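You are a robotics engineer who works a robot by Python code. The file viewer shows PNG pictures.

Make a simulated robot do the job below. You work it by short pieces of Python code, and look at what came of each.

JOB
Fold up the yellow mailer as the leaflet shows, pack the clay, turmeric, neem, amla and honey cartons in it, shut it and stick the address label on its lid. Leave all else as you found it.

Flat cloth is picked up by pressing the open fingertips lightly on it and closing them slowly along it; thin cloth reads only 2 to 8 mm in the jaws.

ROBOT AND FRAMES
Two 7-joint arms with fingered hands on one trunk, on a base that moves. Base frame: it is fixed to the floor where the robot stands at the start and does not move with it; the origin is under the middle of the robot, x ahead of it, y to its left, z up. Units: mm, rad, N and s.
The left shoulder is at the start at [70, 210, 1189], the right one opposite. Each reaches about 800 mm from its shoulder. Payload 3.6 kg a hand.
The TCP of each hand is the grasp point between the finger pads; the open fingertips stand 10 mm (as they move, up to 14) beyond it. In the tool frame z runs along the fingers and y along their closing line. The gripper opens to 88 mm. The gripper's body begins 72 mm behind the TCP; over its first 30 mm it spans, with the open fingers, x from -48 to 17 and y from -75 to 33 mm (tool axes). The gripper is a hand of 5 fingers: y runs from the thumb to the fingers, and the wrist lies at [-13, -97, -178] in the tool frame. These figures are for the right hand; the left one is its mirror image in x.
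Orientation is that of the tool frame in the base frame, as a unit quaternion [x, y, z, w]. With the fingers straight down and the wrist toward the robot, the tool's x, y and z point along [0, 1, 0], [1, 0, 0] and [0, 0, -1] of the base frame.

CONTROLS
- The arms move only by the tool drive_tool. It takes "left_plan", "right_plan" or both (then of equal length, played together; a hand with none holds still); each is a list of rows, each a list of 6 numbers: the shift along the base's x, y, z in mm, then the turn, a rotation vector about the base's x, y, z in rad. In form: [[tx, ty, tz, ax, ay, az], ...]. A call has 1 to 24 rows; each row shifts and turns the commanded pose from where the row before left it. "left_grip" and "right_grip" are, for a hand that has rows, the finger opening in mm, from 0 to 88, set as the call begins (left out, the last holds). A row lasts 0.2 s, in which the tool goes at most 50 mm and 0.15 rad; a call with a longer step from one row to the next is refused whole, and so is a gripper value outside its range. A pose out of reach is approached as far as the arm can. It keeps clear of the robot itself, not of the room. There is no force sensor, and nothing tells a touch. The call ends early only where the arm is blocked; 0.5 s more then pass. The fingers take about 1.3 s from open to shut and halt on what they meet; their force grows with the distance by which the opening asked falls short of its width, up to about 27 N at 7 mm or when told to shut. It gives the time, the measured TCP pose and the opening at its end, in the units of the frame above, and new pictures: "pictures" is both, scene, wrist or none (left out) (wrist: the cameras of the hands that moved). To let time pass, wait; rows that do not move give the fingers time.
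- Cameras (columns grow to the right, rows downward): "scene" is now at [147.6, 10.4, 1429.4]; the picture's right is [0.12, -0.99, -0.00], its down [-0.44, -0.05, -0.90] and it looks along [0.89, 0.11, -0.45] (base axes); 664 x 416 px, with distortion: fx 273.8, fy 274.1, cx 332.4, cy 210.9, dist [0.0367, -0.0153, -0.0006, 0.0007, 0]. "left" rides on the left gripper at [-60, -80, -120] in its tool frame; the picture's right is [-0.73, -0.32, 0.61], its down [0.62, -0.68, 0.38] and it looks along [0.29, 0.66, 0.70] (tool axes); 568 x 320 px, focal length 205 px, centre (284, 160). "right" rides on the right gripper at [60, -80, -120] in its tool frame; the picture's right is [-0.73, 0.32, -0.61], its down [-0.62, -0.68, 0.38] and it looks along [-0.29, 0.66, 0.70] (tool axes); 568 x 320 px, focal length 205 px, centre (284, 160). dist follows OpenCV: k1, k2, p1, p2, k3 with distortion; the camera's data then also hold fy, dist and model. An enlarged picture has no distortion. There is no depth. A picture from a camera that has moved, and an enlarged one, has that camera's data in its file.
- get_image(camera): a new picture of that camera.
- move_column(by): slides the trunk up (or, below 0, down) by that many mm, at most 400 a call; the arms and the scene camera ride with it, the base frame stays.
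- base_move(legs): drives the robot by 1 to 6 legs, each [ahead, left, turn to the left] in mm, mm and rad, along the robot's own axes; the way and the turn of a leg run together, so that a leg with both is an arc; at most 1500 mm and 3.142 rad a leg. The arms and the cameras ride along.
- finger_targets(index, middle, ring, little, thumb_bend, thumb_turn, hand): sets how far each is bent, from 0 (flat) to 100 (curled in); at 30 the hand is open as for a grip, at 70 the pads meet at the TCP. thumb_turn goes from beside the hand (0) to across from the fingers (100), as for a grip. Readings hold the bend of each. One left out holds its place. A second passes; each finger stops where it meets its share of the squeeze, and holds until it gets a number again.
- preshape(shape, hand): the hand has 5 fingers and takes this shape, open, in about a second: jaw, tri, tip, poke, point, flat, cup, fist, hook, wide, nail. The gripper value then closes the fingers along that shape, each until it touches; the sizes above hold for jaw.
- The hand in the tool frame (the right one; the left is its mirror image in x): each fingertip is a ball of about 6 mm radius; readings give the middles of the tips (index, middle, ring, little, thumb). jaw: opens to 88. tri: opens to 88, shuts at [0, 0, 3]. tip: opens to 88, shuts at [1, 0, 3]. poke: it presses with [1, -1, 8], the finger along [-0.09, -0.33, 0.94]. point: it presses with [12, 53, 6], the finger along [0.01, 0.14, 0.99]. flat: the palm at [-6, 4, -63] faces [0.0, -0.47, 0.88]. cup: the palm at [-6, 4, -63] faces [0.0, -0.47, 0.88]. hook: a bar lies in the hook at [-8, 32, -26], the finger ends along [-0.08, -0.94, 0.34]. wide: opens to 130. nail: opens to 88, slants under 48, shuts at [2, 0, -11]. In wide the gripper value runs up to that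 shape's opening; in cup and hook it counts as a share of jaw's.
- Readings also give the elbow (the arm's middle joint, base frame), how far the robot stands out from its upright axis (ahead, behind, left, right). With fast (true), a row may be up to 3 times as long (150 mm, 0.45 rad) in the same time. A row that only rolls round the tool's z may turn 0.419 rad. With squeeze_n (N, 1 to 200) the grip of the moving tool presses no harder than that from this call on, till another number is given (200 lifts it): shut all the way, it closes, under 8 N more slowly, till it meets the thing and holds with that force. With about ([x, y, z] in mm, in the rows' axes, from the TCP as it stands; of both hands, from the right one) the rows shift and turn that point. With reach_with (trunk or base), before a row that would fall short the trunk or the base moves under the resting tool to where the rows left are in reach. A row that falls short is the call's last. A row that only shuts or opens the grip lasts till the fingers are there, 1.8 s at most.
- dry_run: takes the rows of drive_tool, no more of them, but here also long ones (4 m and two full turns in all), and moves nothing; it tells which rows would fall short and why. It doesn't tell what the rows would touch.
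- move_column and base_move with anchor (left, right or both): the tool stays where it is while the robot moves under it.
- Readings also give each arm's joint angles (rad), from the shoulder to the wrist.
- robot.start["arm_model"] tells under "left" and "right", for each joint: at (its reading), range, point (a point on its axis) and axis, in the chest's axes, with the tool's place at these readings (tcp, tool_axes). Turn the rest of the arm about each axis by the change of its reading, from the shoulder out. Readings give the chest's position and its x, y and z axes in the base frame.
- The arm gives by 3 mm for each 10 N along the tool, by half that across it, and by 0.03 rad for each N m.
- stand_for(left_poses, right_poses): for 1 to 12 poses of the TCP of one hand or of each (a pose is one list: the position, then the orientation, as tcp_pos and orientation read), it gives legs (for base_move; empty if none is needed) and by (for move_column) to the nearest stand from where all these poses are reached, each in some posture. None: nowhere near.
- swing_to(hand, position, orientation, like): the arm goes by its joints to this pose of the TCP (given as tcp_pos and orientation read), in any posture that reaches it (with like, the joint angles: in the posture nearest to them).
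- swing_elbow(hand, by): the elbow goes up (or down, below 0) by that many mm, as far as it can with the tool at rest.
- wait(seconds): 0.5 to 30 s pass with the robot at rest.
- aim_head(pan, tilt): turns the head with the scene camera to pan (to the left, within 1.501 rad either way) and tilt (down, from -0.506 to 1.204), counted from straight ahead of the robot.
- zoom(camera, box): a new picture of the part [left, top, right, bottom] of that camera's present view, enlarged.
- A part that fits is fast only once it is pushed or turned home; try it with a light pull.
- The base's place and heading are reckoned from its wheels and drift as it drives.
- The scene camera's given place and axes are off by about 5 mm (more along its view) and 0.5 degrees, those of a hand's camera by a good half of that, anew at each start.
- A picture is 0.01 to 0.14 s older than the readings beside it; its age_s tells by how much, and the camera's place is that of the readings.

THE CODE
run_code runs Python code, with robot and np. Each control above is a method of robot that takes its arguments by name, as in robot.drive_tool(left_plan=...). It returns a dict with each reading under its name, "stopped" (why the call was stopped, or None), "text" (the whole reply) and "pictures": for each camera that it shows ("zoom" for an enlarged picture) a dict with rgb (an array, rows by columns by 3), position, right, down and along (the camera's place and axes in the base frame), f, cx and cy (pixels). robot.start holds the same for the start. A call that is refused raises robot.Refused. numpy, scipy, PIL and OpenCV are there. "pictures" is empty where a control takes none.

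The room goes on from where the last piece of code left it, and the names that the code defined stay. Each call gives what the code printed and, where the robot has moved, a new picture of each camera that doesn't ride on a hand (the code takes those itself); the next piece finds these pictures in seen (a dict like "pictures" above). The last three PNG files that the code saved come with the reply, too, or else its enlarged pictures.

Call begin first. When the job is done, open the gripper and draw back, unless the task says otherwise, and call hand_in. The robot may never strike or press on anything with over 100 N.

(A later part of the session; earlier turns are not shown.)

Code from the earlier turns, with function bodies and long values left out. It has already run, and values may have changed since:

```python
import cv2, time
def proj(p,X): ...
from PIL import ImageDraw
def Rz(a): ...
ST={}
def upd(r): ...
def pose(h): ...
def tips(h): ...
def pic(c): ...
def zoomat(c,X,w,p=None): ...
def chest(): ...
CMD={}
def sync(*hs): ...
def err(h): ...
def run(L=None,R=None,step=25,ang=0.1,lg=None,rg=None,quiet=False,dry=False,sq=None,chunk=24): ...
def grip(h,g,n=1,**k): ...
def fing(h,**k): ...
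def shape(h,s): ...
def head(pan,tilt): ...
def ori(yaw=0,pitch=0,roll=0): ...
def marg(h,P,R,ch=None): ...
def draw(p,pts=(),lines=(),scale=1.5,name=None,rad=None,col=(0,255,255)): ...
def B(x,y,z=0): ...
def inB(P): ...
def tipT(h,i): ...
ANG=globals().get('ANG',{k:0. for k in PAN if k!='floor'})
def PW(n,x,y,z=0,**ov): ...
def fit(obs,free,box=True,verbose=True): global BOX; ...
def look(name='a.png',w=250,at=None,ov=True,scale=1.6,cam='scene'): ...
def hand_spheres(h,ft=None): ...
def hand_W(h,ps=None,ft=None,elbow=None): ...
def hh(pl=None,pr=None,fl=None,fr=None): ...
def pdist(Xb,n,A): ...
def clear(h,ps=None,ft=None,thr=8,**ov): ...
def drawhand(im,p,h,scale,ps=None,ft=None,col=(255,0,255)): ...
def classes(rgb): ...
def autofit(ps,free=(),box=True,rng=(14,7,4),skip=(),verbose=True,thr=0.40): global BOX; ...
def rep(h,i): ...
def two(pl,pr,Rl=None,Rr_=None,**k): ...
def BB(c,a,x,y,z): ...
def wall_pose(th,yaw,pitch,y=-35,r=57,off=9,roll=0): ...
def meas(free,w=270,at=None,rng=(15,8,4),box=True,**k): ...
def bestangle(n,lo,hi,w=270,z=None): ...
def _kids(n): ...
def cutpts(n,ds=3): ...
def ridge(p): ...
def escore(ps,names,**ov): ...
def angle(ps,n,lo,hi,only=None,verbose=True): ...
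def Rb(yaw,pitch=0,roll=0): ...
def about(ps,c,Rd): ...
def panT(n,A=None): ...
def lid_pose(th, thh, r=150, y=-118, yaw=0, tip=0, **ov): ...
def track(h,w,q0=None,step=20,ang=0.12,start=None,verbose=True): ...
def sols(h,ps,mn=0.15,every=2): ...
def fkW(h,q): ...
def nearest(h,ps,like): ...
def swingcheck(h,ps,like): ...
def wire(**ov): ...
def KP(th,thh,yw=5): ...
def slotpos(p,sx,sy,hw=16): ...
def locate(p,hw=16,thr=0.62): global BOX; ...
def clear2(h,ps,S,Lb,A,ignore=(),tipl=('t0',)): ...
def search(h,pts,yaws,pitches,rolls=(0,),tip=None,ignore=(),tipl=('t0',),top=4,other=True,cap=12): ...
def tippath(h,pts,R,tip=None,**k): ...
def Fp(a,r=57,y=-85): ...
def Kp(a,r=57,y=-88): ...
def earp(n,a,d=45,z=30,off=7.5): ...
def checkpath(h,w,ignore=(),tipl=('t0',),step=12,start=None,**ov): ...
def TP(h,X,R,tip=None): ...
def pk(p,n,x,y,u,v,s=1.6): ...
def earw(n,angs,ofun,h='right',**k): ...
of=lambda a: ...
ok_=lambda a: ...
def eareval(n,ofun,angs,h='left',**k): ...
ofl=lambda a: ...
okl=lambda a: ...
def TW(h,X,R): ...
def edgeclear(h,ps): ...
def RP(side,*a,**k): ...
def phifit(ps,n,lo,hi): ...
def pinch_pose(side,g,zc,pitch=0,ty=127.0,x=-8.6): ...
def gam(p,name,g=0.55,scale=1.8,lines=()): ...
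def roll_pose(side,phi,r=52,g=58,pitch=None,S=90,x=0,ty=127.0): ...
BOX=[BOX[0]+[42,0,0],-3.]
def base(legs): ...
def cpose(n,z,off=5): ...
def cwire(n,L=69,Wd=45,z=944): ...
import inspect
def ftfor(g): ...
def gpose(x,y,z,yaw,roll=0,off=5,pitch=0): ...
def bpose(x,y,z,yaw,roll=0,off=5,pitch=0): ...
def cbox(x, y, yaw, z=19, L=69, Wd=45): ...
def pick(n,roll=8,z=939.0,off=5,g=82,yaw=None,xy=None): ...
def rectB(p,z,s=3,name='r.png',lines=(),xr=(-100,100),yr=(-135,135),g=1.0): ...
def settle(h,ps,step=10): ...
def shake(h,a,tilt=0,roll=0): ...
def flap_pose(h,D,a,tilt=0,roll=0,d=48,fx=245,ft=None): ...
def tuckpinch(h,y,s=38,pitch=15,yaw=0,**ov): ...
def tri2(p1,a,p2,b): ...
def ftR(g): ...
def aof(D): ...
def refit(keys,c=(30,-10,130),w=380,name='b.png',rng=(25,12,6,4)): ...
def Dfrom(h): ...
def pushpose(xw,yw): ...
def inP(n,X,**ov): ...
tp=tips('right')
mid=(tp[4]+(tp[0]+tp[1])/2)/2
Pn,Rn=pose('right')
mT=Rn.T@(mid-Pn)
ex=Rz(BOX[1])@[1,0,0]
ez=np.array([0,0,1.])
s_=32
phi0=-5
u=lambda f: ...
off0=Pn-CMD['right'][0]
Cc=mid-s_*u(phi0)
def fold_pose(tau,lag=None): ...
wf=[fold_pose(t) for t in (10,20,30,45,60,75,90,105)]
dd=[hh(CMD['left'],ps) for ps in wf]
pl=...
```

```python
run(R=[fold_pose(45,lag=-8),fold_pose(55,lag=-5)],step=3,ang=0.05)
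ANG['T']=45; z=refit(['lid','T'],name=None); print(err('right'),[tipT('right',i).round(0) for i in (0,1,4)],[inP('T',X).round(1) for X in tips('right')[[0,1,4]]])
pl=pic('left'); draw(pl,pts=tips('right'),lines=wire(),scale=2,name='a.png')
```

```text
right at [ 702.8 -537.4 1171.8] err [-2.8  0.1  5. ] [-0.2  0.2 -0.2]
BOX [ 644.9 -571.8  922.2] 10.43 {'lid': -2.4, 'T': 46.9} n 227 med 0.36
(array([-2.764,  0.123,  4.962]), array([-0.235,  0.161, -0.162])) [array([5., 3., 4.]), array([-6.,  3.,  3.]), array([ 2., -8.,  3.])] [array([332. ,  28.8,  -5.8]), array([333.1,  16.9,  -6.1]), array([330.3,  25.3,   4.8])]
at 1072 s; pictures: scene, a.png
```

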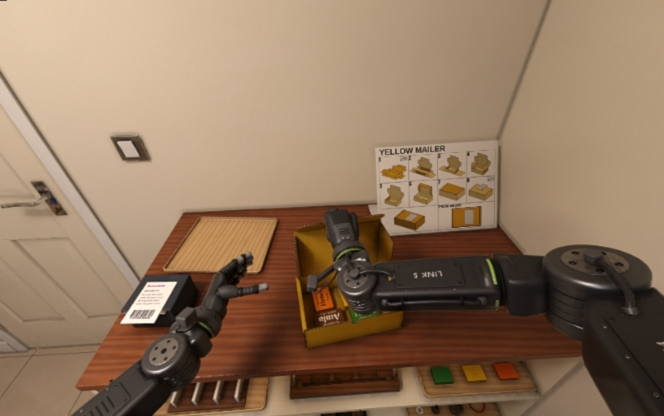

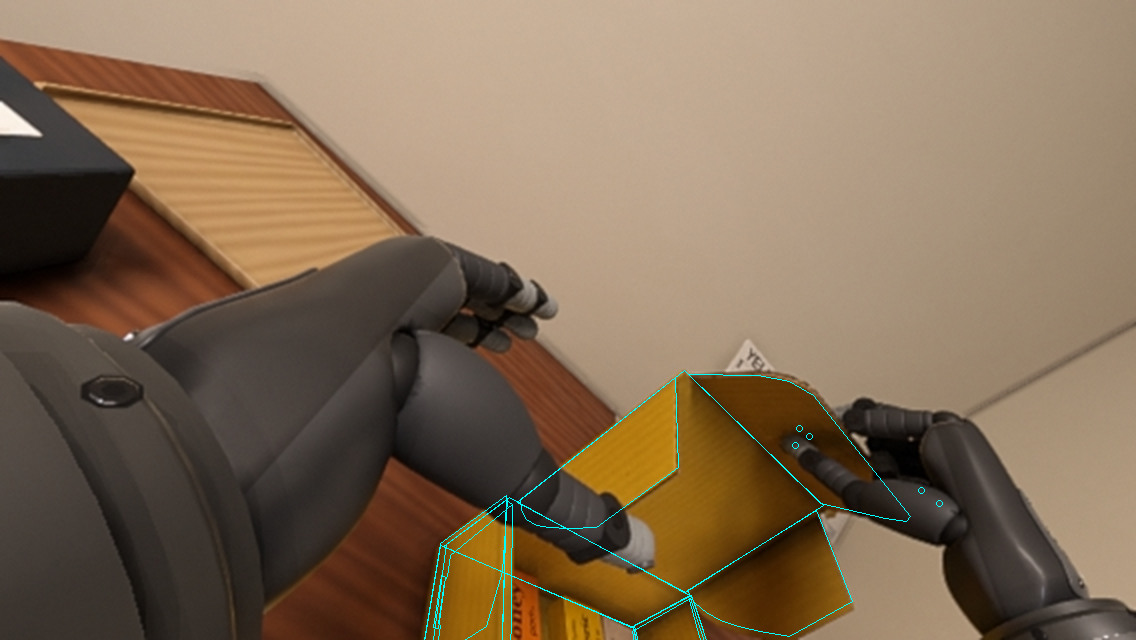

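```python
w=[fold_pose(70,lag=2),fold_pose(85,lag=9),fold_pose(97,lag=15),fold_pose(107,lag=20)]
run(R=w,step=4,ang=0.05); print(ST['right_joint angles'])
ANG['T']=100; print(err('right'),[tipT('right',i).round(0) for i in (0,1,4)],[inP('T',X).round(1) for X in tips('right')[[0,1,4]]])
z=zoomat('scene',B(30,-10,130),380); draw(z,lines=wire(),scale=1.7,name='b.png')
pl=pic('left'); draw(pl,pts=tips('right'),lines=wire(),scale=2,name='a.png')
draw(pic('right'),pts=tips('right'),lines=wire(),scale=2,name='c.png')
```

```text
right at [ 694.9 -538.6 1142.2] err [-1.9  0.6  3.3] [-0.  -0.4 -0.1]
[0.958, 0.346, -1.634, 1.445, -1.258, -1.271, 2.15]
(array([-1.904,  0.598,  3.329]), array([-0.047, -0.35 , -0.083])) [array([10.,  2.,  3.]), array([-11.,   2.,   2.]), array([ 0., -8.,  3.])] [array([325.5,  33.2,  -4.3]), array([326.6,  12.9,  -5.1]), array([327.9,  23.9,   5.5])]
at 1078 s; pictures: scene, b.png, a.png, c.png
```

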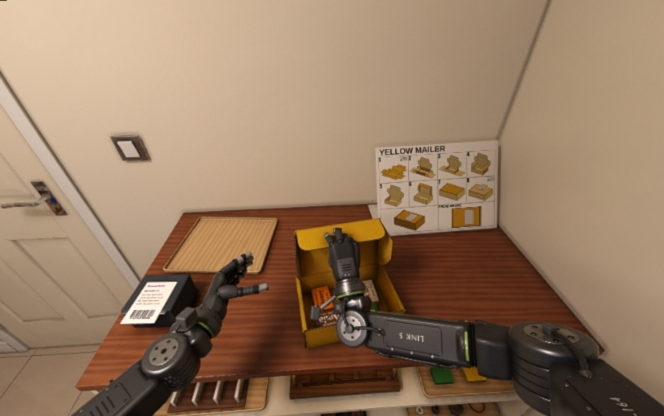

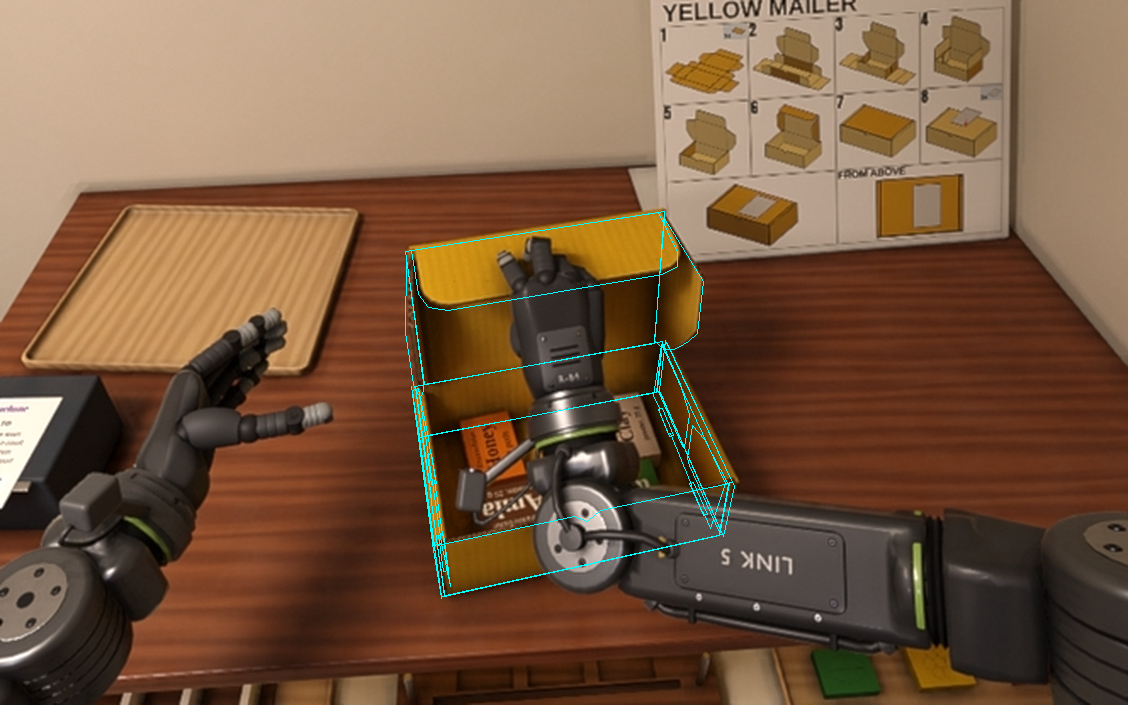

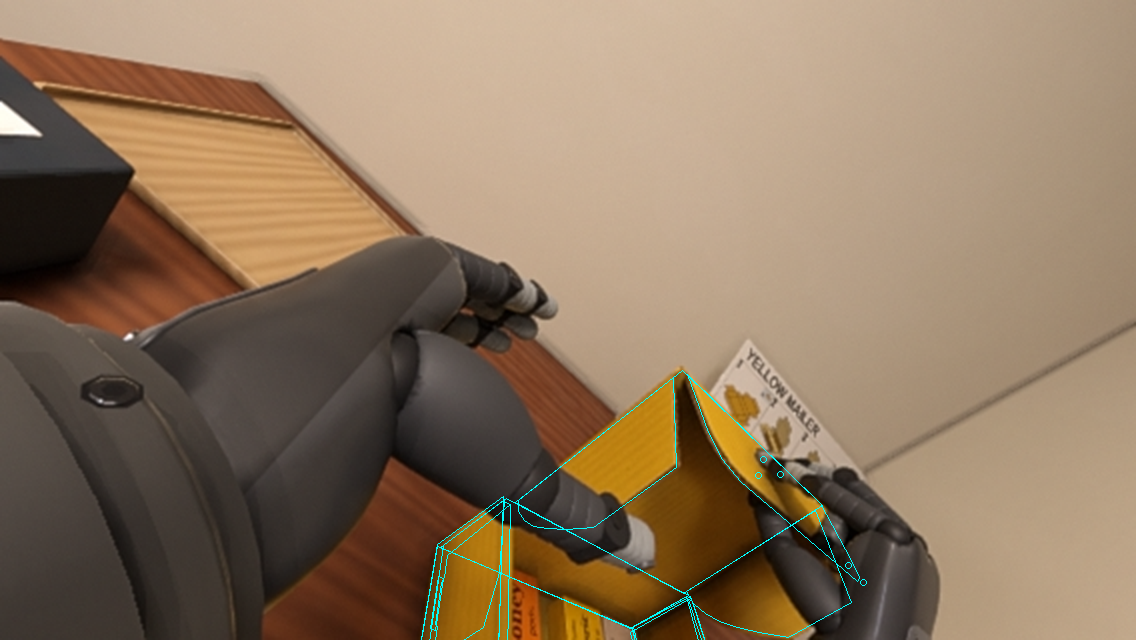

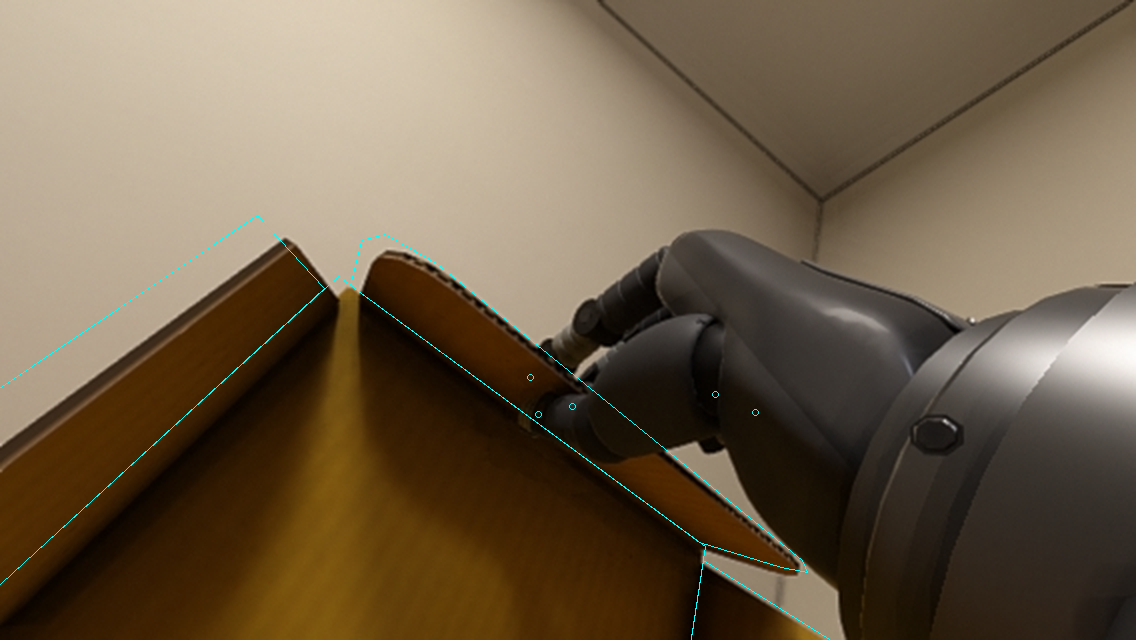

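```python
run(R=[fold_pose(90,lag=12),fold_pose(70,lag=5)],step=6,ang=0.07)
grip('right',50,sq=200)
Rn=CMD['right'][1]
run(R=[(CMD['right'][0]-70*Rn[:,2],Rn)],step=15)
run(R=[(CMD['right'][0]+[-10,-120,-10],ori(25,55))],step=25)
ANG['T']=62; z=refit(['lid','T'])
pl=pic('left'); draw(pl,pts=tips('right'),lines=wire(),scale=2,name='a.png')
draw(pic('right'),pts=tips('right'),lines=wire(),scale=2,name='c.png'); print(ST['right_joint angles'])
```

```text
right at [ 700.4 -538.7 1160.5] err [-0.4 -0.3  0.8] [-0.1 -0.1 -0.1]
right at [ 700.7 -538.9 1160.5] err [-0.1 -0.5  0.8] [-0.1 -0.1 -0.1]
right at [ 641.4 -547.3 1193.9] err [ 0.2  2.1 -0.8] [-0.1 -0.1 -0.1]
right at [ 630.9 -669.5 1185.2] err [-0.2 -0.1  0.5] [ 0.1  0.  -0.3]
BOX [ 644.  -572.6  922.2] 10.12 {'lid': -4.2, 'T': 72.3} n 270 med 0.28
[0.949, 1.052, -1.346, 2.138, -0.644, -0.625, 1.813]
at 1090 s; pictures: scene, b.png, a.png, c.png
```

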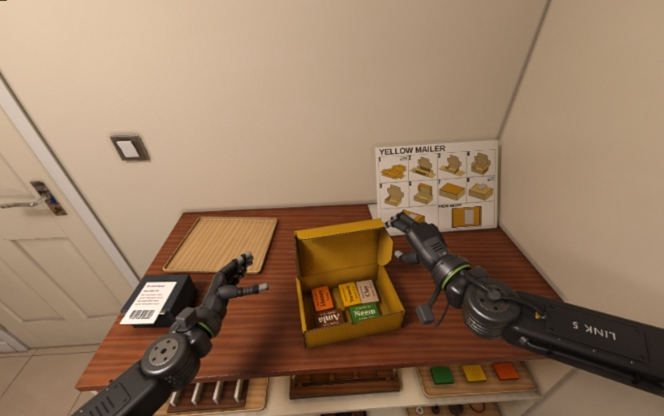

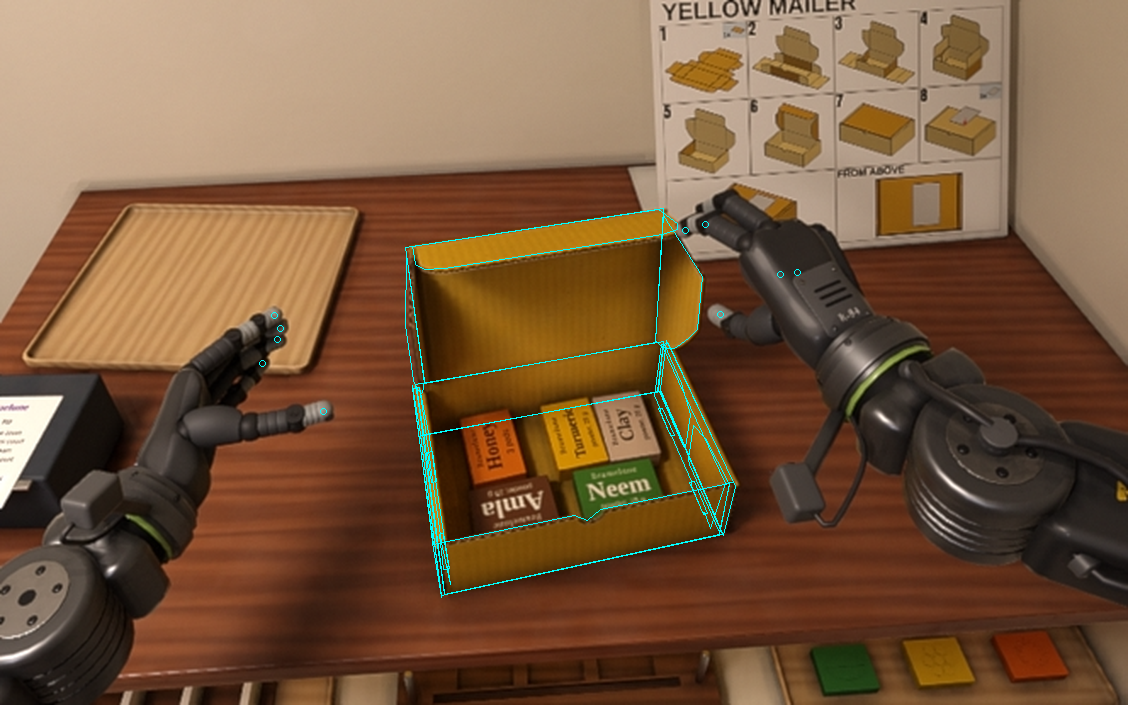

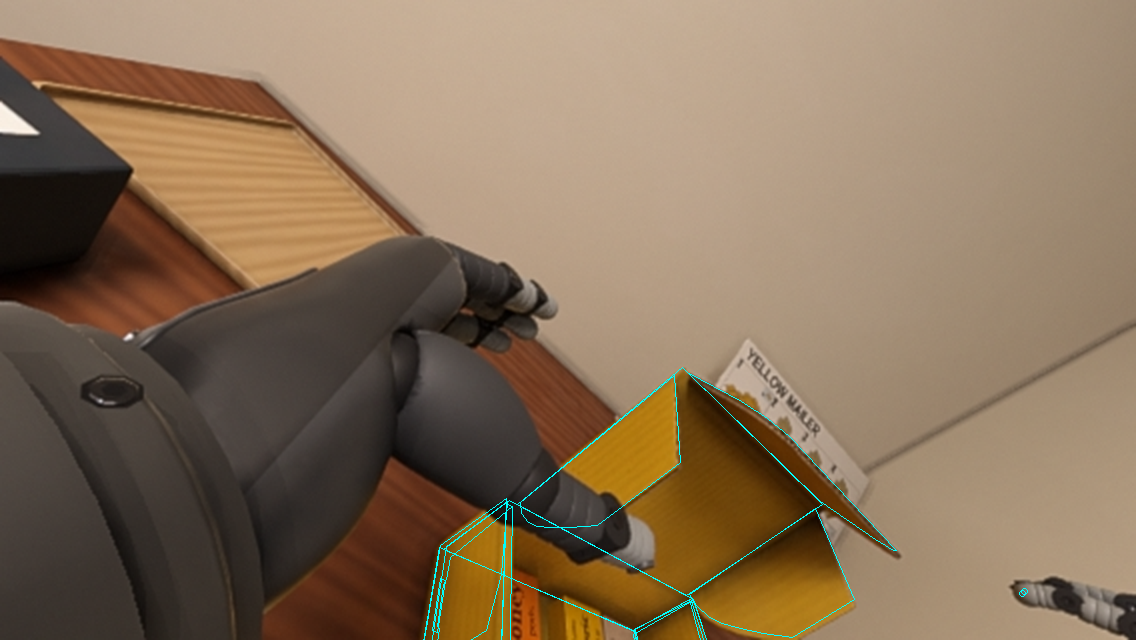

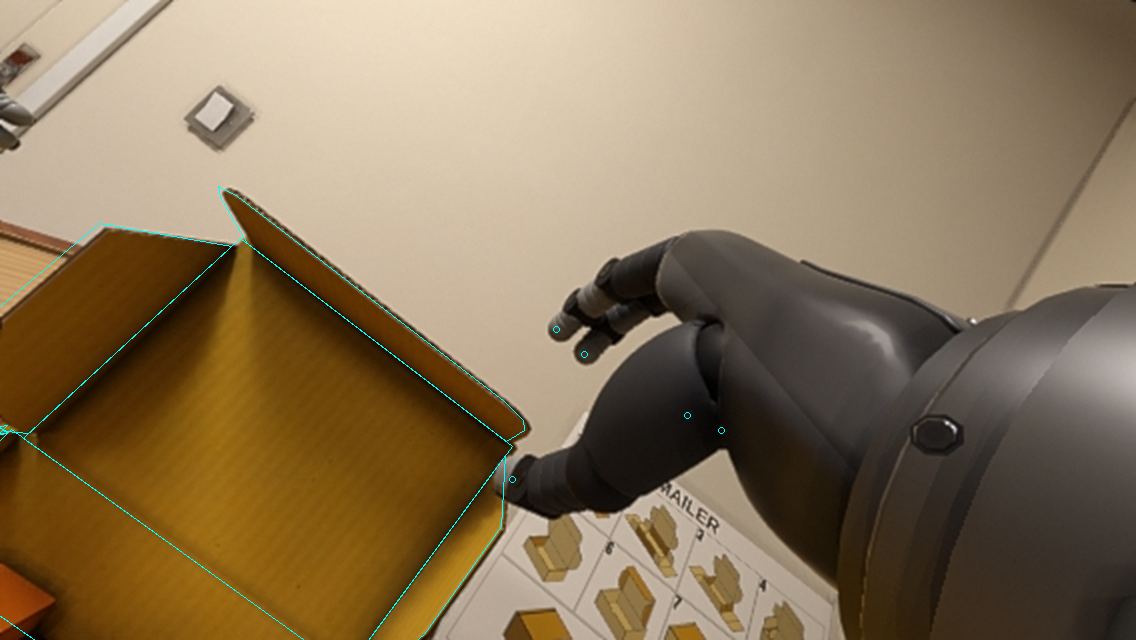

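```python
ANG['T']=71; ANG['DL']=84
shape('left','hook'); print([tipT('left',i).round(0) for i in range(5)],ST['left_bend'],ST['left_grip_width'])
fing('left',index=45,middle=45,ring=45,little=45); print([tipT('left',i).round(0) for i in range(5)],ST['left_bend'])
z=zoomat('scene',pose('left')[0],170); 
S,Lb=hand_spheres('left'); print(S.shape,sorted(set(Lb)))
Pl,Rl=pose('left')
im=draw(z,scale=1.5); d=ImageDraw.Draw(im)
for q in S:
    X=Pl+Rl@q[:3]; dep=(X-z['position'])@z['along']; uu,vv=(proj(z,X)[0]+0.5)*1.5; r_=q[3]*z['f']/dep*1.5; d.ellipse([uu-r_,vv-r_,uu+r_,vv+r_],outline=(0,255,255))
im.save('a.png')
```

```text
[array([ -6.,  30., -12.]), array([ 9., 34., -7.]), array([ 24.,  29., -12.]), array([ 40.,  20., -24.]), array([-41.,  41., -36.])] [56.0, 49.0, 55.0, 64.0, 75.0, 14.0] 40.1
[array([-6., 33.,  3.]), array([10., 34.,  3.]), array([24., 34.,  0.]), array([39., 24., -9.]), array([-41.,  41., -34.])] [46.0, 45.0, 45.0, 54.0, 35.0, 24.0]
(139, 4) [np.str_('cam'), np.str_('f0'), np.str_('f1'), np.str_('f2'), np.str_('f3'), np.str_('palm'), np.str_('t0'), np.str_('t1'), np.str_('t2'), np.str_('t3'), np.str_('t4'), np.str_('thumb'), np.str_('thumbbase'), np.str_('wrist')]
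at 1096 s; pictures: scene, a.png
```

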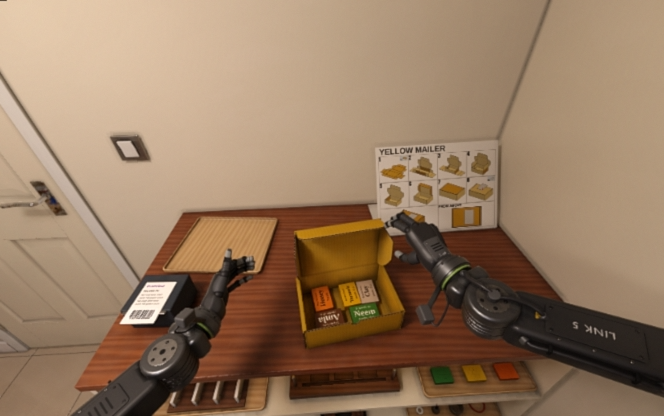

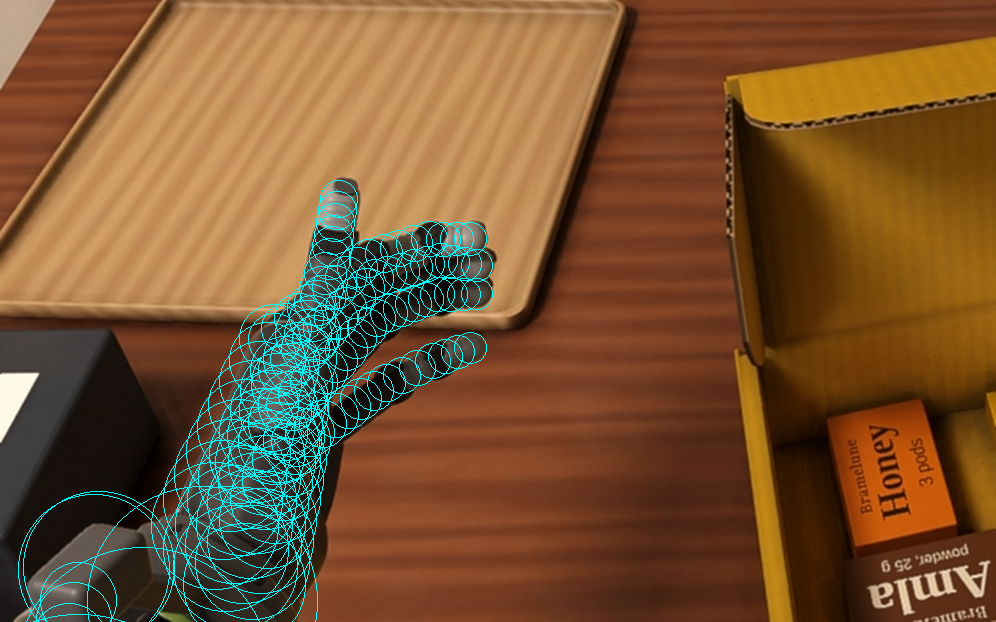

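```python
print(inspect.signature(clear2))
SL,LbL=hand_spheres('left'); LbL=np.array(LbL)
def bracepose(a,tilt,roll,yc,zc,i=1,gap=0.0):
    R=shake('left',a,tilt,roll); t=tipT('left',i)
    P=B(77.7+1.0+6.5+gap,yc,zc)-R@t
    return (P,R)
res=[]
t0=time.time()
for a in (-70,-85,-100,-115):
  for tilt in (15,30,45):
    for roll in (-20,0,20,45,70):
      for yc in (85,70,55):
        ps=bracepose(a,tilt,roll,yc,45)
        X=(SL[:,:3]@ps[1].T+ps[0]); Xb=np.array([inB(x) for x in X])
        # shift back so that nothing penetrates the back wall
        m=(Xb[:,1]-SL[:,3]<118)&(Xb[:,2]-SL[:,3]<71)&(Xb[:,0]>60)
        pen=78.7-(Xb[m,0]-SL[m,3]); k=pen.argmax(); lead=LbL[m][k]; yl=Xb[m,1][k]
        ps=(ps[0]+ex*pen.max(),ps[1])
        if not lead.startswith('t') or lead.startswith('th'): continue
        c=clear2('left',ps,SL,LbL,ANG,('K',),('t0','t1','t2','t3'))
        mg=marg('left',*ps)
        if mg>0.2 and c[0]>2: res.append((round(yl),a,tilt,roll,yc,str(lead),c,round(mg,2)))
res.sort(key=lambda r:r[0]); 
for r_ in res[:30]: print(r_)
print(time.time()-t0)
```

```text
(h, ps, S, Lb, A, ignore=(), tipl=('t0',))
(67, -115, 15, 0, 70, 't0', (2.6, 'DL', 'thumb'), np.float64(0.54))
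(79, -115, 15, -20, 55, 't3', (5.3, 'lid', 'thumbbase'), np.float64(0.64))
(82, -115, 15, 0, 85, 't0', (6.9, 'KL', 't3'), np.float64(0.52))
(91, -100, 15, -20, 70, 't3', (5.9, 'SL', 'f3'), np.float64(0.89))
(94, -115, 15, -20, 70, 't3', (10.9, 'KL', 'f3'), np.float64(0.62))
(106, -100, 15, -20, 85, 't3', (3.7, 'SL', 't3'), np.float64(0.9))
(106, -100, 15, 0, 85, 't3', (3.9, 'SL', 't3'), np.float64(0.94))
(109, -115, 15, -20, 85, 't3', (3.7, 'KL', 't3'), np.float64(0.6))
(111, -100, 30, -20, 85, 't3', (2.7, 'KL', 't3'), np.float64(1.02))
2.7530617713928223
at 1096 s; pictures: none, as the robot has not moved
```

```python
res=[]; t0=time.time()
Rbi=Rz(BOX[1]).T
for g in (88,30):
  S,Lb=hand_spheres('left',ftfor(g)); Lb=np.array(Lb); ft=ftfor(g)
  for yw in (-50,-65,-80,-90,-100,-115):
    for p_ in (10,25,40,55,70):
      for ro in (-40,-25,-12,0,15):
        R=Rb(yw,p_,ro)
        for yc in (60,30,0):
            P=B(85,yc,48)-R@ft[0]
            Xb=(S[:,:3]@R.T+P-BOX[0])@Rbi.T
            lowz=(Xb[:,2]-S[:,3]).min()
            if lowz<4: continue
            m=(Xb[:,1]-S[:,3]<118)&(Xb[:,2]-S[:,3]*0.5<71)&(Xb[:,0]>30)
            if not m.any(): continue
            pen=78.7-(Xb[m,0]-S[m,3]); k=pen.argmax(); lead=Lb[m][k]; yl=Xb[m,1][k]
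            if pen.max()>8: continue
            ps=(P+ex*pen.max(),R)
            mg=marg('left',*ps)
            if mg<0.25: continue
            c=clear2('left',ps,S,Lb,ANG,('K',),('t0','t1','t2','t3','t4'))
            if c[0]>3: res.append((round(yl),g,yw,p_,ro,yc,str(lead),c,round(mg,2)))
res.sort(key=lambda r:r[0]); 
for r_ in res[:45]: print(r_)
print(len(res),time.time()-t0)
```

```text
(60, 88, -50, 10, -40, 60, 't0', (3.8, 'lid', 'palm'), np.float64(0.55))
1 0.7091052532196045
at 1096 s; pictures: none, as the robot has not moved
```

```python
res=[]; t0=time.time(); A28={**ANG,'lid':28}
for g in (88,30):
  S,Lb=hand_spheres('left',ftfor(g)); Lb=np.array(Lb); ft=ftfor(g)
  for yw in (-50,-65,-80,-90,-100,-115):
    for p_ in (0,10,25,40,55,70):
      for ro in (-40,-25,-12,0,15):
        R=Rb(yw,p_,ro)
        for yc in (60,30,0,-30):
          for zc in (30,48):
            P=B(85,yc,zc)-R@ft[0]
            Xb=(S[:,:3]@R.T+P-BOX[0])@Rbi.T
            lowz=(Xb[:,2]-S[:,3]).min()
            if lowz<4: continue
            m=(Xb[:,1]-S[:,3]<118)&(Xb[:,2]-S[:,3]*0.5<71)&(Xb[:,0]>30)
            if not m.any(): continue
            pen=78.7-(Xb[m,0]-S[m,3]); k=pen.argmax(); lead=Lb[m][k]; yl=Xb[m,1][k]
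            if pen.max()>10: continue
            ps=(P+ex*pen.max(),R)
            mg=marg('left',*ps)
            if mg<0.15: continue
            c=clear2('left',ps,S,Lb,A28,('K',),('t0','t1','t2','t3','t4'))
            if c[0]>2: res.append((round(yl),g,yw,p_,ro,yc,zc,str(lead),round(Xb[m,2][k]),c,round(mg,2)))
res.sort(key=lambda r:r[0]); 
for r_ in res[:60]: print(r_)
print(len(res),time.time()-t0)
```

```text
(60, 88, -50, 0, -40, 60, 30, 't0', 30, (9.0, 'table', 't2'), np.float64(0.41))
(60, 88, -50, 0, -40, 60, 48, 't0', 48, (11.8, 'lid', 'f0'), np.float64(0.52))
(60, 88, -50, 0, -25, 60, 30, 't0', 30, (5.3, 'lid', 'palm'), np.float64(0.73))
(60, 88, -50, 0, -25, 60, 48, 't0', 48, (7.6, 'lid', 'f0'), np.float64(0.73))
(60, 88, -50, 10, -40, 60, 48, 't0', 48, (10.1, 'lid', 'f0'), np.float64(0.55))
(60, 88, -50, 10, -25, 60, 48, 't0', 48, (5.2, 'lid', 'f0'), np.float64(0.78))
(60, 88, -65, 0, -25, 60, 48, 't0', 48, (8.3, 'lid', 'f0'), np.float64(0.43))
(60, 88, -65, 0, -12, 60, 30, 't0', 30, (3.2, 'lid', 'f0'), np.float64(0.68))
(60, 88, -65, 0, -12, 60, 48, 't0', 48, (4.1, 'lid', 'f0'), np.float64(0.7))
(60, 88, -65, 10, -25, 60, 48, 't0', 48, (7.0, 'lid', 'f0'), np.float64(0.47))
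(60, 88, -65, 10, -12, 60, 48, 't0', 48, (2.3, 'lid', 'f0'), np.float64(0.81))
(60, 88, -80, 0, -12, 60, 48, 't0', 48, (3.9, 'lid', 'f0'), np.float64(0.33))
(60, 88, -80, 10, -12, 60, 48, 't0', 48, (3.4, 'lid', 'f0'), np.float64(0.28))
13 2.6259825229644775
at 1096 s; pictures: none, as the robot has not moved
```

```python
print(chest()[0])
for g,yw,p_,ro,yc,zc in [(30,-80,25,-12,30,40),(30,-70,25,-20,40,40),(30,-60,20,-25,50,40),(88,-85,10,-12,0,40),(10,-70,30,-20,40,40),(10,-80,45,-15,40,40)]:
    S,Lb=hand_spheres('left',ftfor(g)); Lb=np.array(Lb); ft=ftfor(g); R=Rb(yw,p_,ro)
    P=B(85,yc,zc)-R@ft[0]
    Xb=(S[:,:3]@R.T+P-BOX[0])@Rbi.T
    m=(Xb[:,1]-S[:,3]<118)&(Xb[:,2]-S[:,3]*0.5<71)&(Xb[:,0]>30)
    pen=78.7-(Xb[m,0]-S[m,3]); k=pen.argmax(); ps=(P+ex*pen.max(),R)
    ch2=(chest()[0]+[50,0,-40],chest()[1])
    print(g,yw,p_,ro,'pen %.1f'%pen.max(),Lb[m][k],Xb[m][k].round(),'low %.0f'%(Xb[:,2]-S[:,3]).min(),'marg %.2f %.2f'%(marg('left',*ps),marg('left',*ps,ch2)),clear2('left',ps,S,Lb,A28,('K',),('t0','t1','t2','t3','t4')),(ps[0]+R@[13,-97,-178]).round())
```

```text
[  82.301 -530.885 1347.6  ]
30 -80 25 -12 pen 4.9 thumbbase [87. 99. 74.] low 15 marg -1.00 0.66 (1.1, 'lid', 'thumbbase') [ 717. -339. 1069.]
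30 -70 25 -20 pen 9.1 thumbbase [ 81. 103.  56.] low 14 marg -1.00 0.69 (1.2, 'lid', 'thumbbase') [ 709. -325. 1061.]
30 -60 20 -25 pen 16.5 thumb [ 69. 100.  37.] low 17 marg -1.00 0.81 (1.9, 'KL', 'thumbbase') [ 700. -320. 1069.]
88 -85 10 -12 pen 3.6 t4 [82. 98. 23.] low 16 marg -1.00 0.57 (3.6, 'lid', 'thumbbase') [ 739. -375. 1107.]
10 -70 30 -20 pen 6.0 thumbbase [ 86. 103.  72.] low 21 marg -1.00 0.67 (0.8, 'lid', 'thumbbase') [ 707. -326. 1050.]
10 -80 45 -15 pen 3.1 thumbbase [ 93. 128.  75.] low 17 marg -1.00 0.28 (1.5, 'SL', 'thumbbase') [ 716. -311. 1006.]
at 1096 s; pictures: none, as the robot has not moved
```

```python
def straddle(th,T,s=44,g=48,y=30,ft=None,pitch=None,gapF=0.0,gapT=0.0):
    """thumb on the tuck's outer face, finger row on the lid's outer face"""
    ft=ftR(g) if ft is None else ft
    tf=(ft[0]+ft[1])/2; tt_=ft[4]
    Th=PW('T',297+s,y,-7.5-gapT,lid=th,T=T)
    if pitch is None:
        best=None
        for p_ in np.arange(th-70,th+10,0.25):
            R=Rb(0,p_); F=Th+R@(tf-tt_); q=inP('lid',F,lid=th)
            if best is None or abs(q[2]+7.5+gapF)<best[0]: best=(abs(q[2]+7.5+gapF),p_,297-q[0])
        pitch=best[1]; straddle.a=best[2]
    straddle.p=pitch
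    R=Rb(0,pitch); return (Th-R@tt_,R)
SEQ=[(-4,72,-12),(5,80,-14),(15,85,None),(35,84,None),(55,84,None),(58,106,None),(69,106,None)]
PS=[]
for th,T_,p_ in SEQ:
    ps=straddle(th,T_,pitch=p_); PS.append(ps); print(th,T_,'pitch',straddle.p,'a %.0f'%getattr(straddle,'a',0),inB(ps[0]).round(),clear('right',ps,ft=ftR(48),thr=8,lid=th,T=T_))
PS.append((B(-60,30,62),Rb(0,35)))
def brace2(gap=0,yc=0,zc=42,yw=-88,p_=8,ro=-16,ft=None):
    ft=ftfor(88) if ft is None else ft; R=Rb(yw,p_,ro)
    P=B(85,yc,zc)-R@ft[0]; xs=[inB(P+R@ft[i])[0] for i in (0,4)]; brace2.xs=np.round(xs,1)
    return (P+ex*(85.2+gap-min(xs)),R)
bp=brace2(); print(brace2.xs,clear('left',bp,ft=ftfor(88),thr=12,lid=35))
cR=chest()[1]
for c_ in [(110,-530,1290),(125,-530,1310),(125,-530,1280),(140,-530,1310),(125,-500,1310),(150,-510,1330)]:
    ch=(np.array(c_,float),cR)
    print(c_,'brace %.2f %.2f'%(marg('left',*bp,ch),marg('left',bp[0]+[25,0,0],bp[1],ch)),[round(float(marg('right',*ps,ch)),2) for ps in PS])
```

```text
-4 72 pitch -12 a 0 [ 84.  30. 240.] {'T': (1.0, 't4')}
5 80 pitch -14 a 0 [ 55.  30. 227.] {'T': (1.0, 't4')}
15 85 pitch -18.0 a 21 [ 27.  30. 209.] {'lid': (1.5, 't0'), 'T': (1.0, 't4')}
35 84 pitch 1.5 a 21 [-17.  30. 184.] {'lid': (1.4, 't0'), 'T': (1.0, 't4')}
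55 84 pitch 21.5 a 21 [-50.  30. 145.] {'lid': (1.4, 't0'), 'T': (1.0, 't4')}
58 106 pitch 27.0 a 36 [-41.  30. 129.] {'lid': (1.4, 't0'), 'T': (1.0, 't4')}
69 106 pitch 38.0 a 36 [-50.  30. 105.] {'F': (7.2, 't4'), 'lid': (1.4, 't0'), 'T': (1.0, 't4')}
[85.  86.7] {'K': (1.8, 't0'), 'lid': (6.8, 'f0')}
(110, -530, 1290) brace -1.00 -1.00 [0.41, 0.41, 0.4, 0.43, 0.21, 0.21, 0.35, 0.41]
(125, -530, 1310) brace 0.30 -1.00 [0.42, 0.42, 0.4, 0.4, 0.15, 0.26, 0.36, 0.43]
(125, -530, 1280) brace 0.36 -1.00 [0.41, 0.42, 0.4, 0.42, 0.17, 0.18, 0.29, 0.35]
(140, -530, 1310) brace 0.43 -1.00 [0.42, 0.42, 0.41, 0.4, 0.11, 0.26, 0.32, 0.39]
(125, -500, 1310) brace 0.25 -1.00 [0.44, 0.42, 0.4, 0.4, 0.14, 0.27, 0.31, 0.38]
(150, -510, 1330) brace 0.48 -1.00 [0.44, 0.42, 0.41, 0.39, 0.16, 0.25, 0.31, 0.39]
at 1096 s; pictures: none, as the robot has not moved
```

```python
for hd_ in (-10,-16):
  for c_ in [(100,-510,1320),(120,-510,1320),(120,-490,1340),(135,-510,1340)]:
    ch=(np.array(c_,float),Rz(hd_))
    print(hd_,c_,'brace %.2f %.2f'%(marg('left',*bp,ch),marg('left',bp[0]+[20,0,0],bp[1],ch)),[round(float(marg('right',*ps,ch)),2) for ps in PS])
```

```text
-10 (100, -510, 1320) brace 0.32 -1.00 [0.31, 0.37, 0.39, 0.48, 0.28, 0.32, 0.52, 0.59]
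-10 (120, -510, 1320) brace 0.48 0.32 [0.36, 0.4, 0.42, 0.47, 0.24, 0.3, 0.46, 0.53]
-10 (120, -490, 1340) brace 0.46 -1.00 [0.41, 0.44, 0.43, 0.48, 0.23, 0.37, 0.49, 0.56]
-10 (135, -510, 1340) brace 0.54 0.42 [0.4, 0.42, 0.45, 0.45, 0.19, 0.36, 0.47, 0.55]
-16 (100, -510, 1320) brace 0.48 0.32 [0.1, 0.22, 0.26, 0.49, 0.33, 0.32, 0.56, 0.6]
-16 (120, -510, 1320) brace 0.57 0.48 [0.21, 0.28, 0.31, 0.51, 0.29, 0.31, 0.54, 0.6]
-16 (120, -490, 1340) brace 0.56 0.46 [0.27, 0.33, 0.36, 0.49, 0.29, 0.38, 0.56, 0.63]
-16 (135, -510, 1340) brace 0.61 0.53 [0.26, 0.32, 0.34, 0.49, 0.24, 0.36, 0.54, 0.62]
at 1096 s; pictures: none, as the robot has not moved
```

```python
run(L=[(np.array([600,-215,1160.]),shake('left',-55,15))],step=25)
shape('left','jaw'); shape('right','jaw')
cp,cR=chest(); hd0=np.degrees(np.arctan2(cR[1,0],cR[0,0])); d=cR.T@(np.array([122,-500,cp[2]])-cp)
base([[float(d[0]),float(d[1]),0],[0,0,float(np.radians(-14-hd0))]])
upd(robot.move_column(by=-12)); sync()
head(0.15,0.75)
z=refit(['lid','T'],c=(20,0,100),w=360)
print(pose('left')[0].round(),pose('right')[0].round(),ST['right_joint angles'],ST['left_joint angles'],chest()[0])
```

```text
left at [ 600.2 -215.7 1161.2] err [ 0.2 -0.7  1.2] [ 0.1  0.  -0.2]
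None [ 125. -498. 1351.] -14.2 []
BOX [ 644.6 -574.8  922.2] 9.92 {'lid': -4.1, 'T': 72.5} n 315 med 0.33
[ 698. -302. 1148.] [ 628. -751. 1174.] [0.941, 1.051, -1.347, 2.131, -0.661, -0.625, 1.824] [-0.394, 1.524, -0.152, 2.145, 2.489, 0.569, 0.312] [ 123.577 -498.662 1339.5  ]
at 1106 s; pictures: scene, b.png
```

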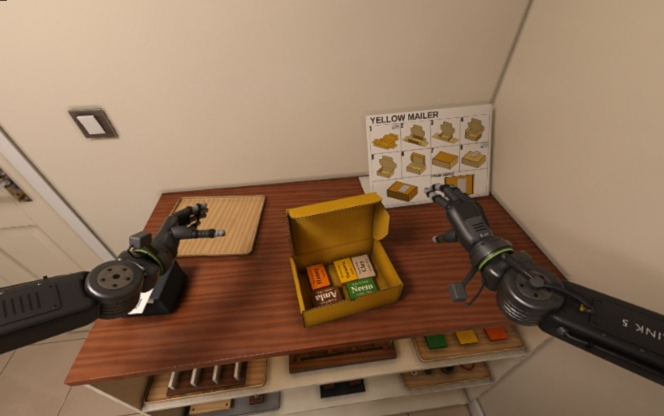

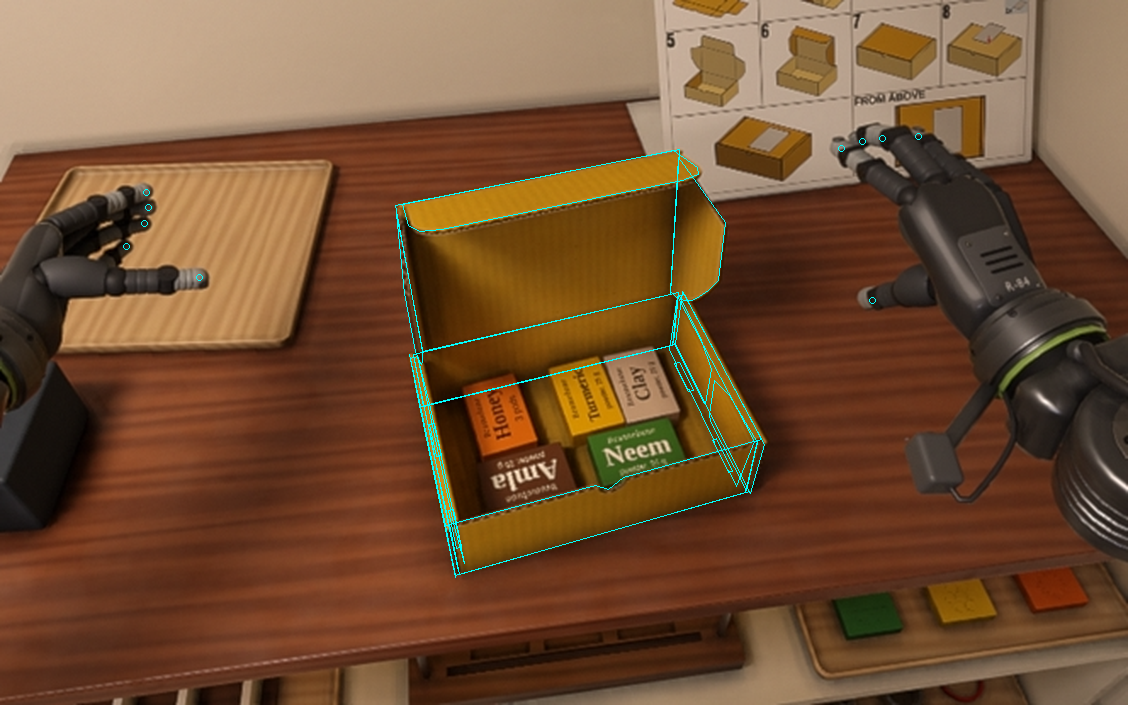

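```python
ex=Rz(BOX[1])@[1,0,0]; ey=Rz(BOX[1])@[0,1,0]
bp=brace2(); waitL=(B(60,225,120),Rb(-88,8,-10))
print('L'); track('left',[waitL]); checkpath('left',[waitL]); sols('left',waitL,0.3,every=3)
p0=straddle(-4,72,pitch=-12); hov=(p0[0]+[0,0,30],p0[1])
wR=[(np.array([680,-700,1215.]),ori(25,25)),(np.array([715,-600,1205.]),ori(15,0)),hov]
print('R'); track('right',wR); checkpath('right',wR)
```

```text
L
   [ 665. -343. 1042.] marg 0.25 jump 0.19 [ 0.66  1.06 -0.74  1.52  1.9  -1.16 -0.95]
    ((55.9, 'DL', 'f1'), 364, 0.42)
   [ 0.99  1.16 -1.23  1.52 -1.01  0.99  2.11] 0.42 [ 432.  -81. 1266.]
   [ 1.43  1.17 -1.83  1.52 -0.73  0.85  1.96] 0.56 [ 447.  -84. 1312.]
   [ 0.86  1.13 -1.05  1.52  2.05 -1.05 -1.  ] 0.37 [ 427.  -82. 1250.]
   [ 1.29  1.18 -1.63  1.52  2.31 -0.9  -1.13] 0.52 [ 442.  -81. 1297.]
R
   [ 680. -700. 1215.] marg 0.40 jump 0.30 [ 1.99  0.71 -2.14  1.86  0.74 -0.33  1.2 ]
   [ 715. -600. 1205.] marg 0.34 jump 0.20 [ 2.02  0.17 -2.1   1.39  1.66 -0.72  0.77]
   [ 723. -531. 1192.] marg 0.29 jump 0.14 [ 1.85 -0.12 -1.93  0.96  1.77 -1.07  0.65]
    ((65.0, 'T', 't0'), 349, 0.39)
    ((34.8, 'T', 't4'), 266, 0.57)
    ((28.4, 'T', 't4'), 203, 0.3)
at 1106 s; pictures: none, as the robot has not moved
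```

```python
run(L=[waitL],step=25,ang=0.08,lg=88)
run(R=wR,step=25,ang=0.08,rg=48); print(ST['left_joint angles'],ST['right_joint angles'])
FTR=np.array([tipT('right',i) for i in range(5)]); print(FTR.round(1))
p0=straddle(ANG['lid'],ANG['T'],pitch=-12,ft=FTR,gapT=3); run(R=[p0],step=10)
z=zoomat('scene',B(20,0,120),360); draw(z,pts=tips('right'),lines=wire(),scale=1.7,name='b.png')
draw(pic('left'),pts=tips('right'),lines=wire(),scale=2,name='a.png')
draw(pic('right'),pts=tips('right'),lines=wire(),scale=2,name='c.png')
```

```text
left at [ 664.9 -343.5 1042.8] err [-0.1 -0.7  0.6] [0.  0.1 0.4]
right at [ 724.7 -530.8 1191.3] err [ 2.2 -0.  -0.5] [ 0.  -0.1  0. ]
[0.552, 1.011, -0.564, 1.552, 1.813, -1.229, -0.902] [1.861, -0.108, -1.922, 0.977, 1.756, -1.072, 0.667]
[[  4.8  29.3   3.7]
 [ -8.9  30.    3. ]
 [-22.9  30.7  -0.3]
 [-36.6  31.9  -9.8]
 [  0.4 -29.3   3.1]]
right at [ 725.2 -530.7 1164.5] err [ 2.2  0.3 -1.2] [ 0.  -0.1  0. ]
at 1123 s; pictures: scene, b.png, a.png, c.png
```

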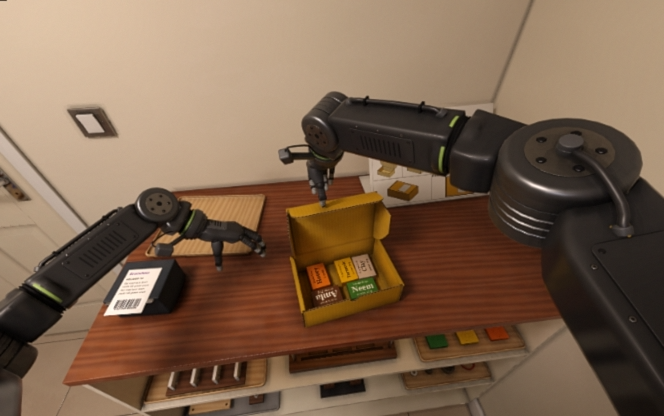

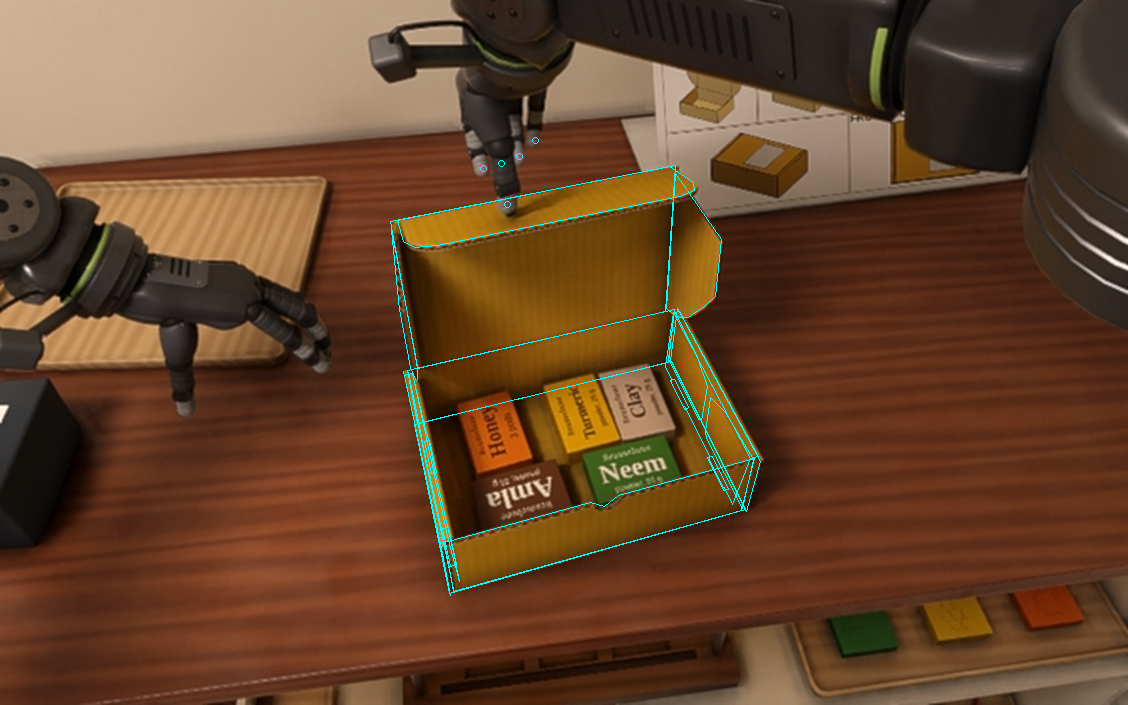

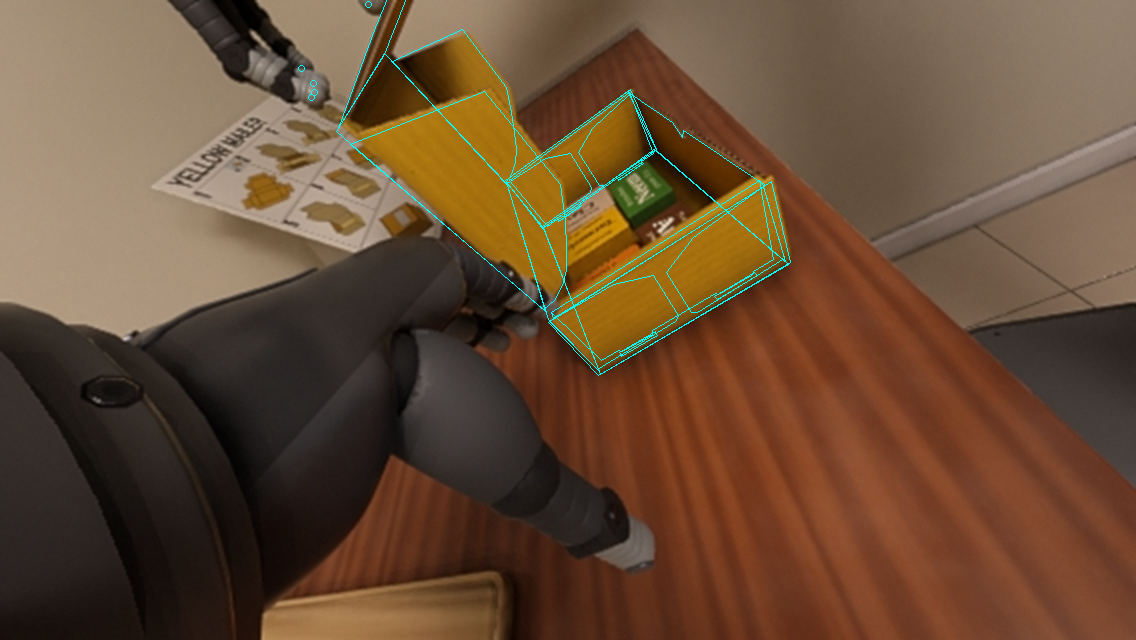

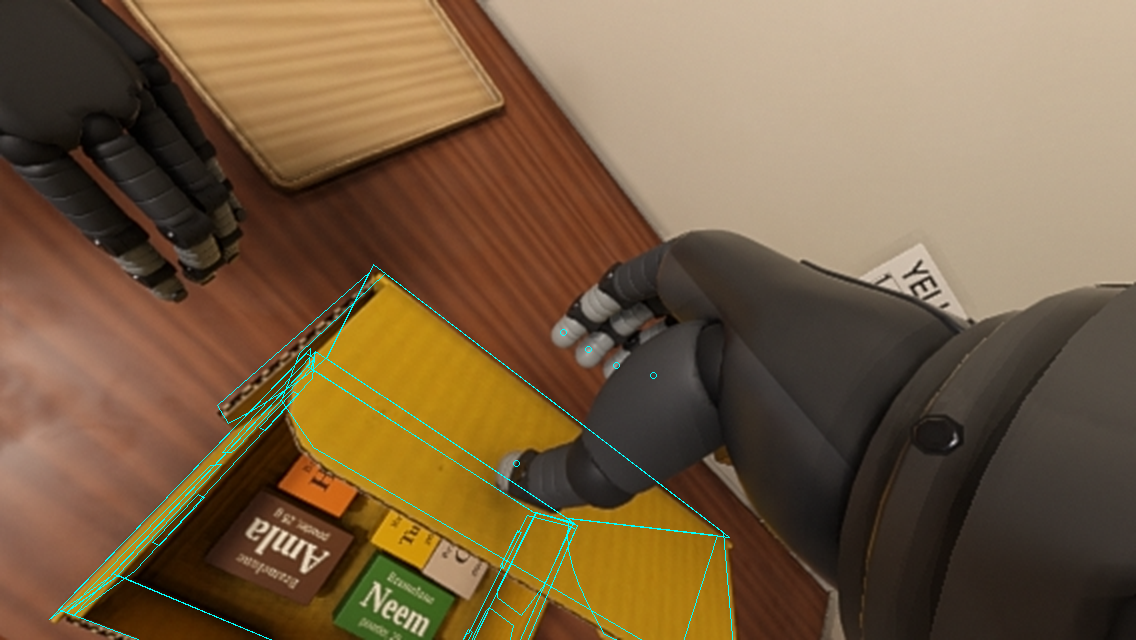

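```python
def status(keys=('lid','T'),c=(10,0,100),w=340,pics=True):
    z=refit(list(keys),c=c,w=w)
    tp=tips('right'); print('thumb in T',(inP('T',tp[4])-[297,0,0]).round(1),'fingers in lid',[(inP('lid',X)-[297,0,0]).round(1) for X in tp[:3]],'err',err('right')[0].round(1))
    if pics:
        draw(pic('left'),pts=tp,lines=wire(),scale=2,name='a.png')
        draw(pic('right'),pts=tp,lines=wire(),scale=2,name='c.png')
w=[straddle(-4,78,pitch=-14,ft=FTR),straddle(-2,86,pitch=-17,ft=FTR),straddle(3,88,pitch=-19,ft=FTR)]
for ps,(a_,b_) in zip(w,[(-4,78),(-2,86),(3,88)]): print(round(marg('right',*ps),2),(inP('lid',ps[0]+ps[1]@FTR[0],lid=a_)-[297,0,0]).round(1))
run(R=w,step=4,ang=0.04); ANG.update(lid=3,T=86); status()
```

```text
0.3 [  6.9  34.4 -16.3]
0.28 [ -4.   34.4 -13.4]
0.31 [-12.3  34.4 -10.9]
right at [ 698.1 -535.1 1142.2] err [ 1.4  0.5 -1.5] [-0.1 -0.  -0. ]
BOX [ 644.5 -574.9  922.2] 9.88 {'lid': 6.0, 'T': 76.7} n 311 med 0.44
thumb in T [37.2 29.1 -2.1] fingers in lid [array([-14.7,  34.8, -19.5]), array([-14.3,  21.1, -20.4]), array([-11.5,   7.1, -22.4])] err [ 1.4  0.5 -1.5]
at 1130 s; pictures: scene, b.png, a.png, c.png
```

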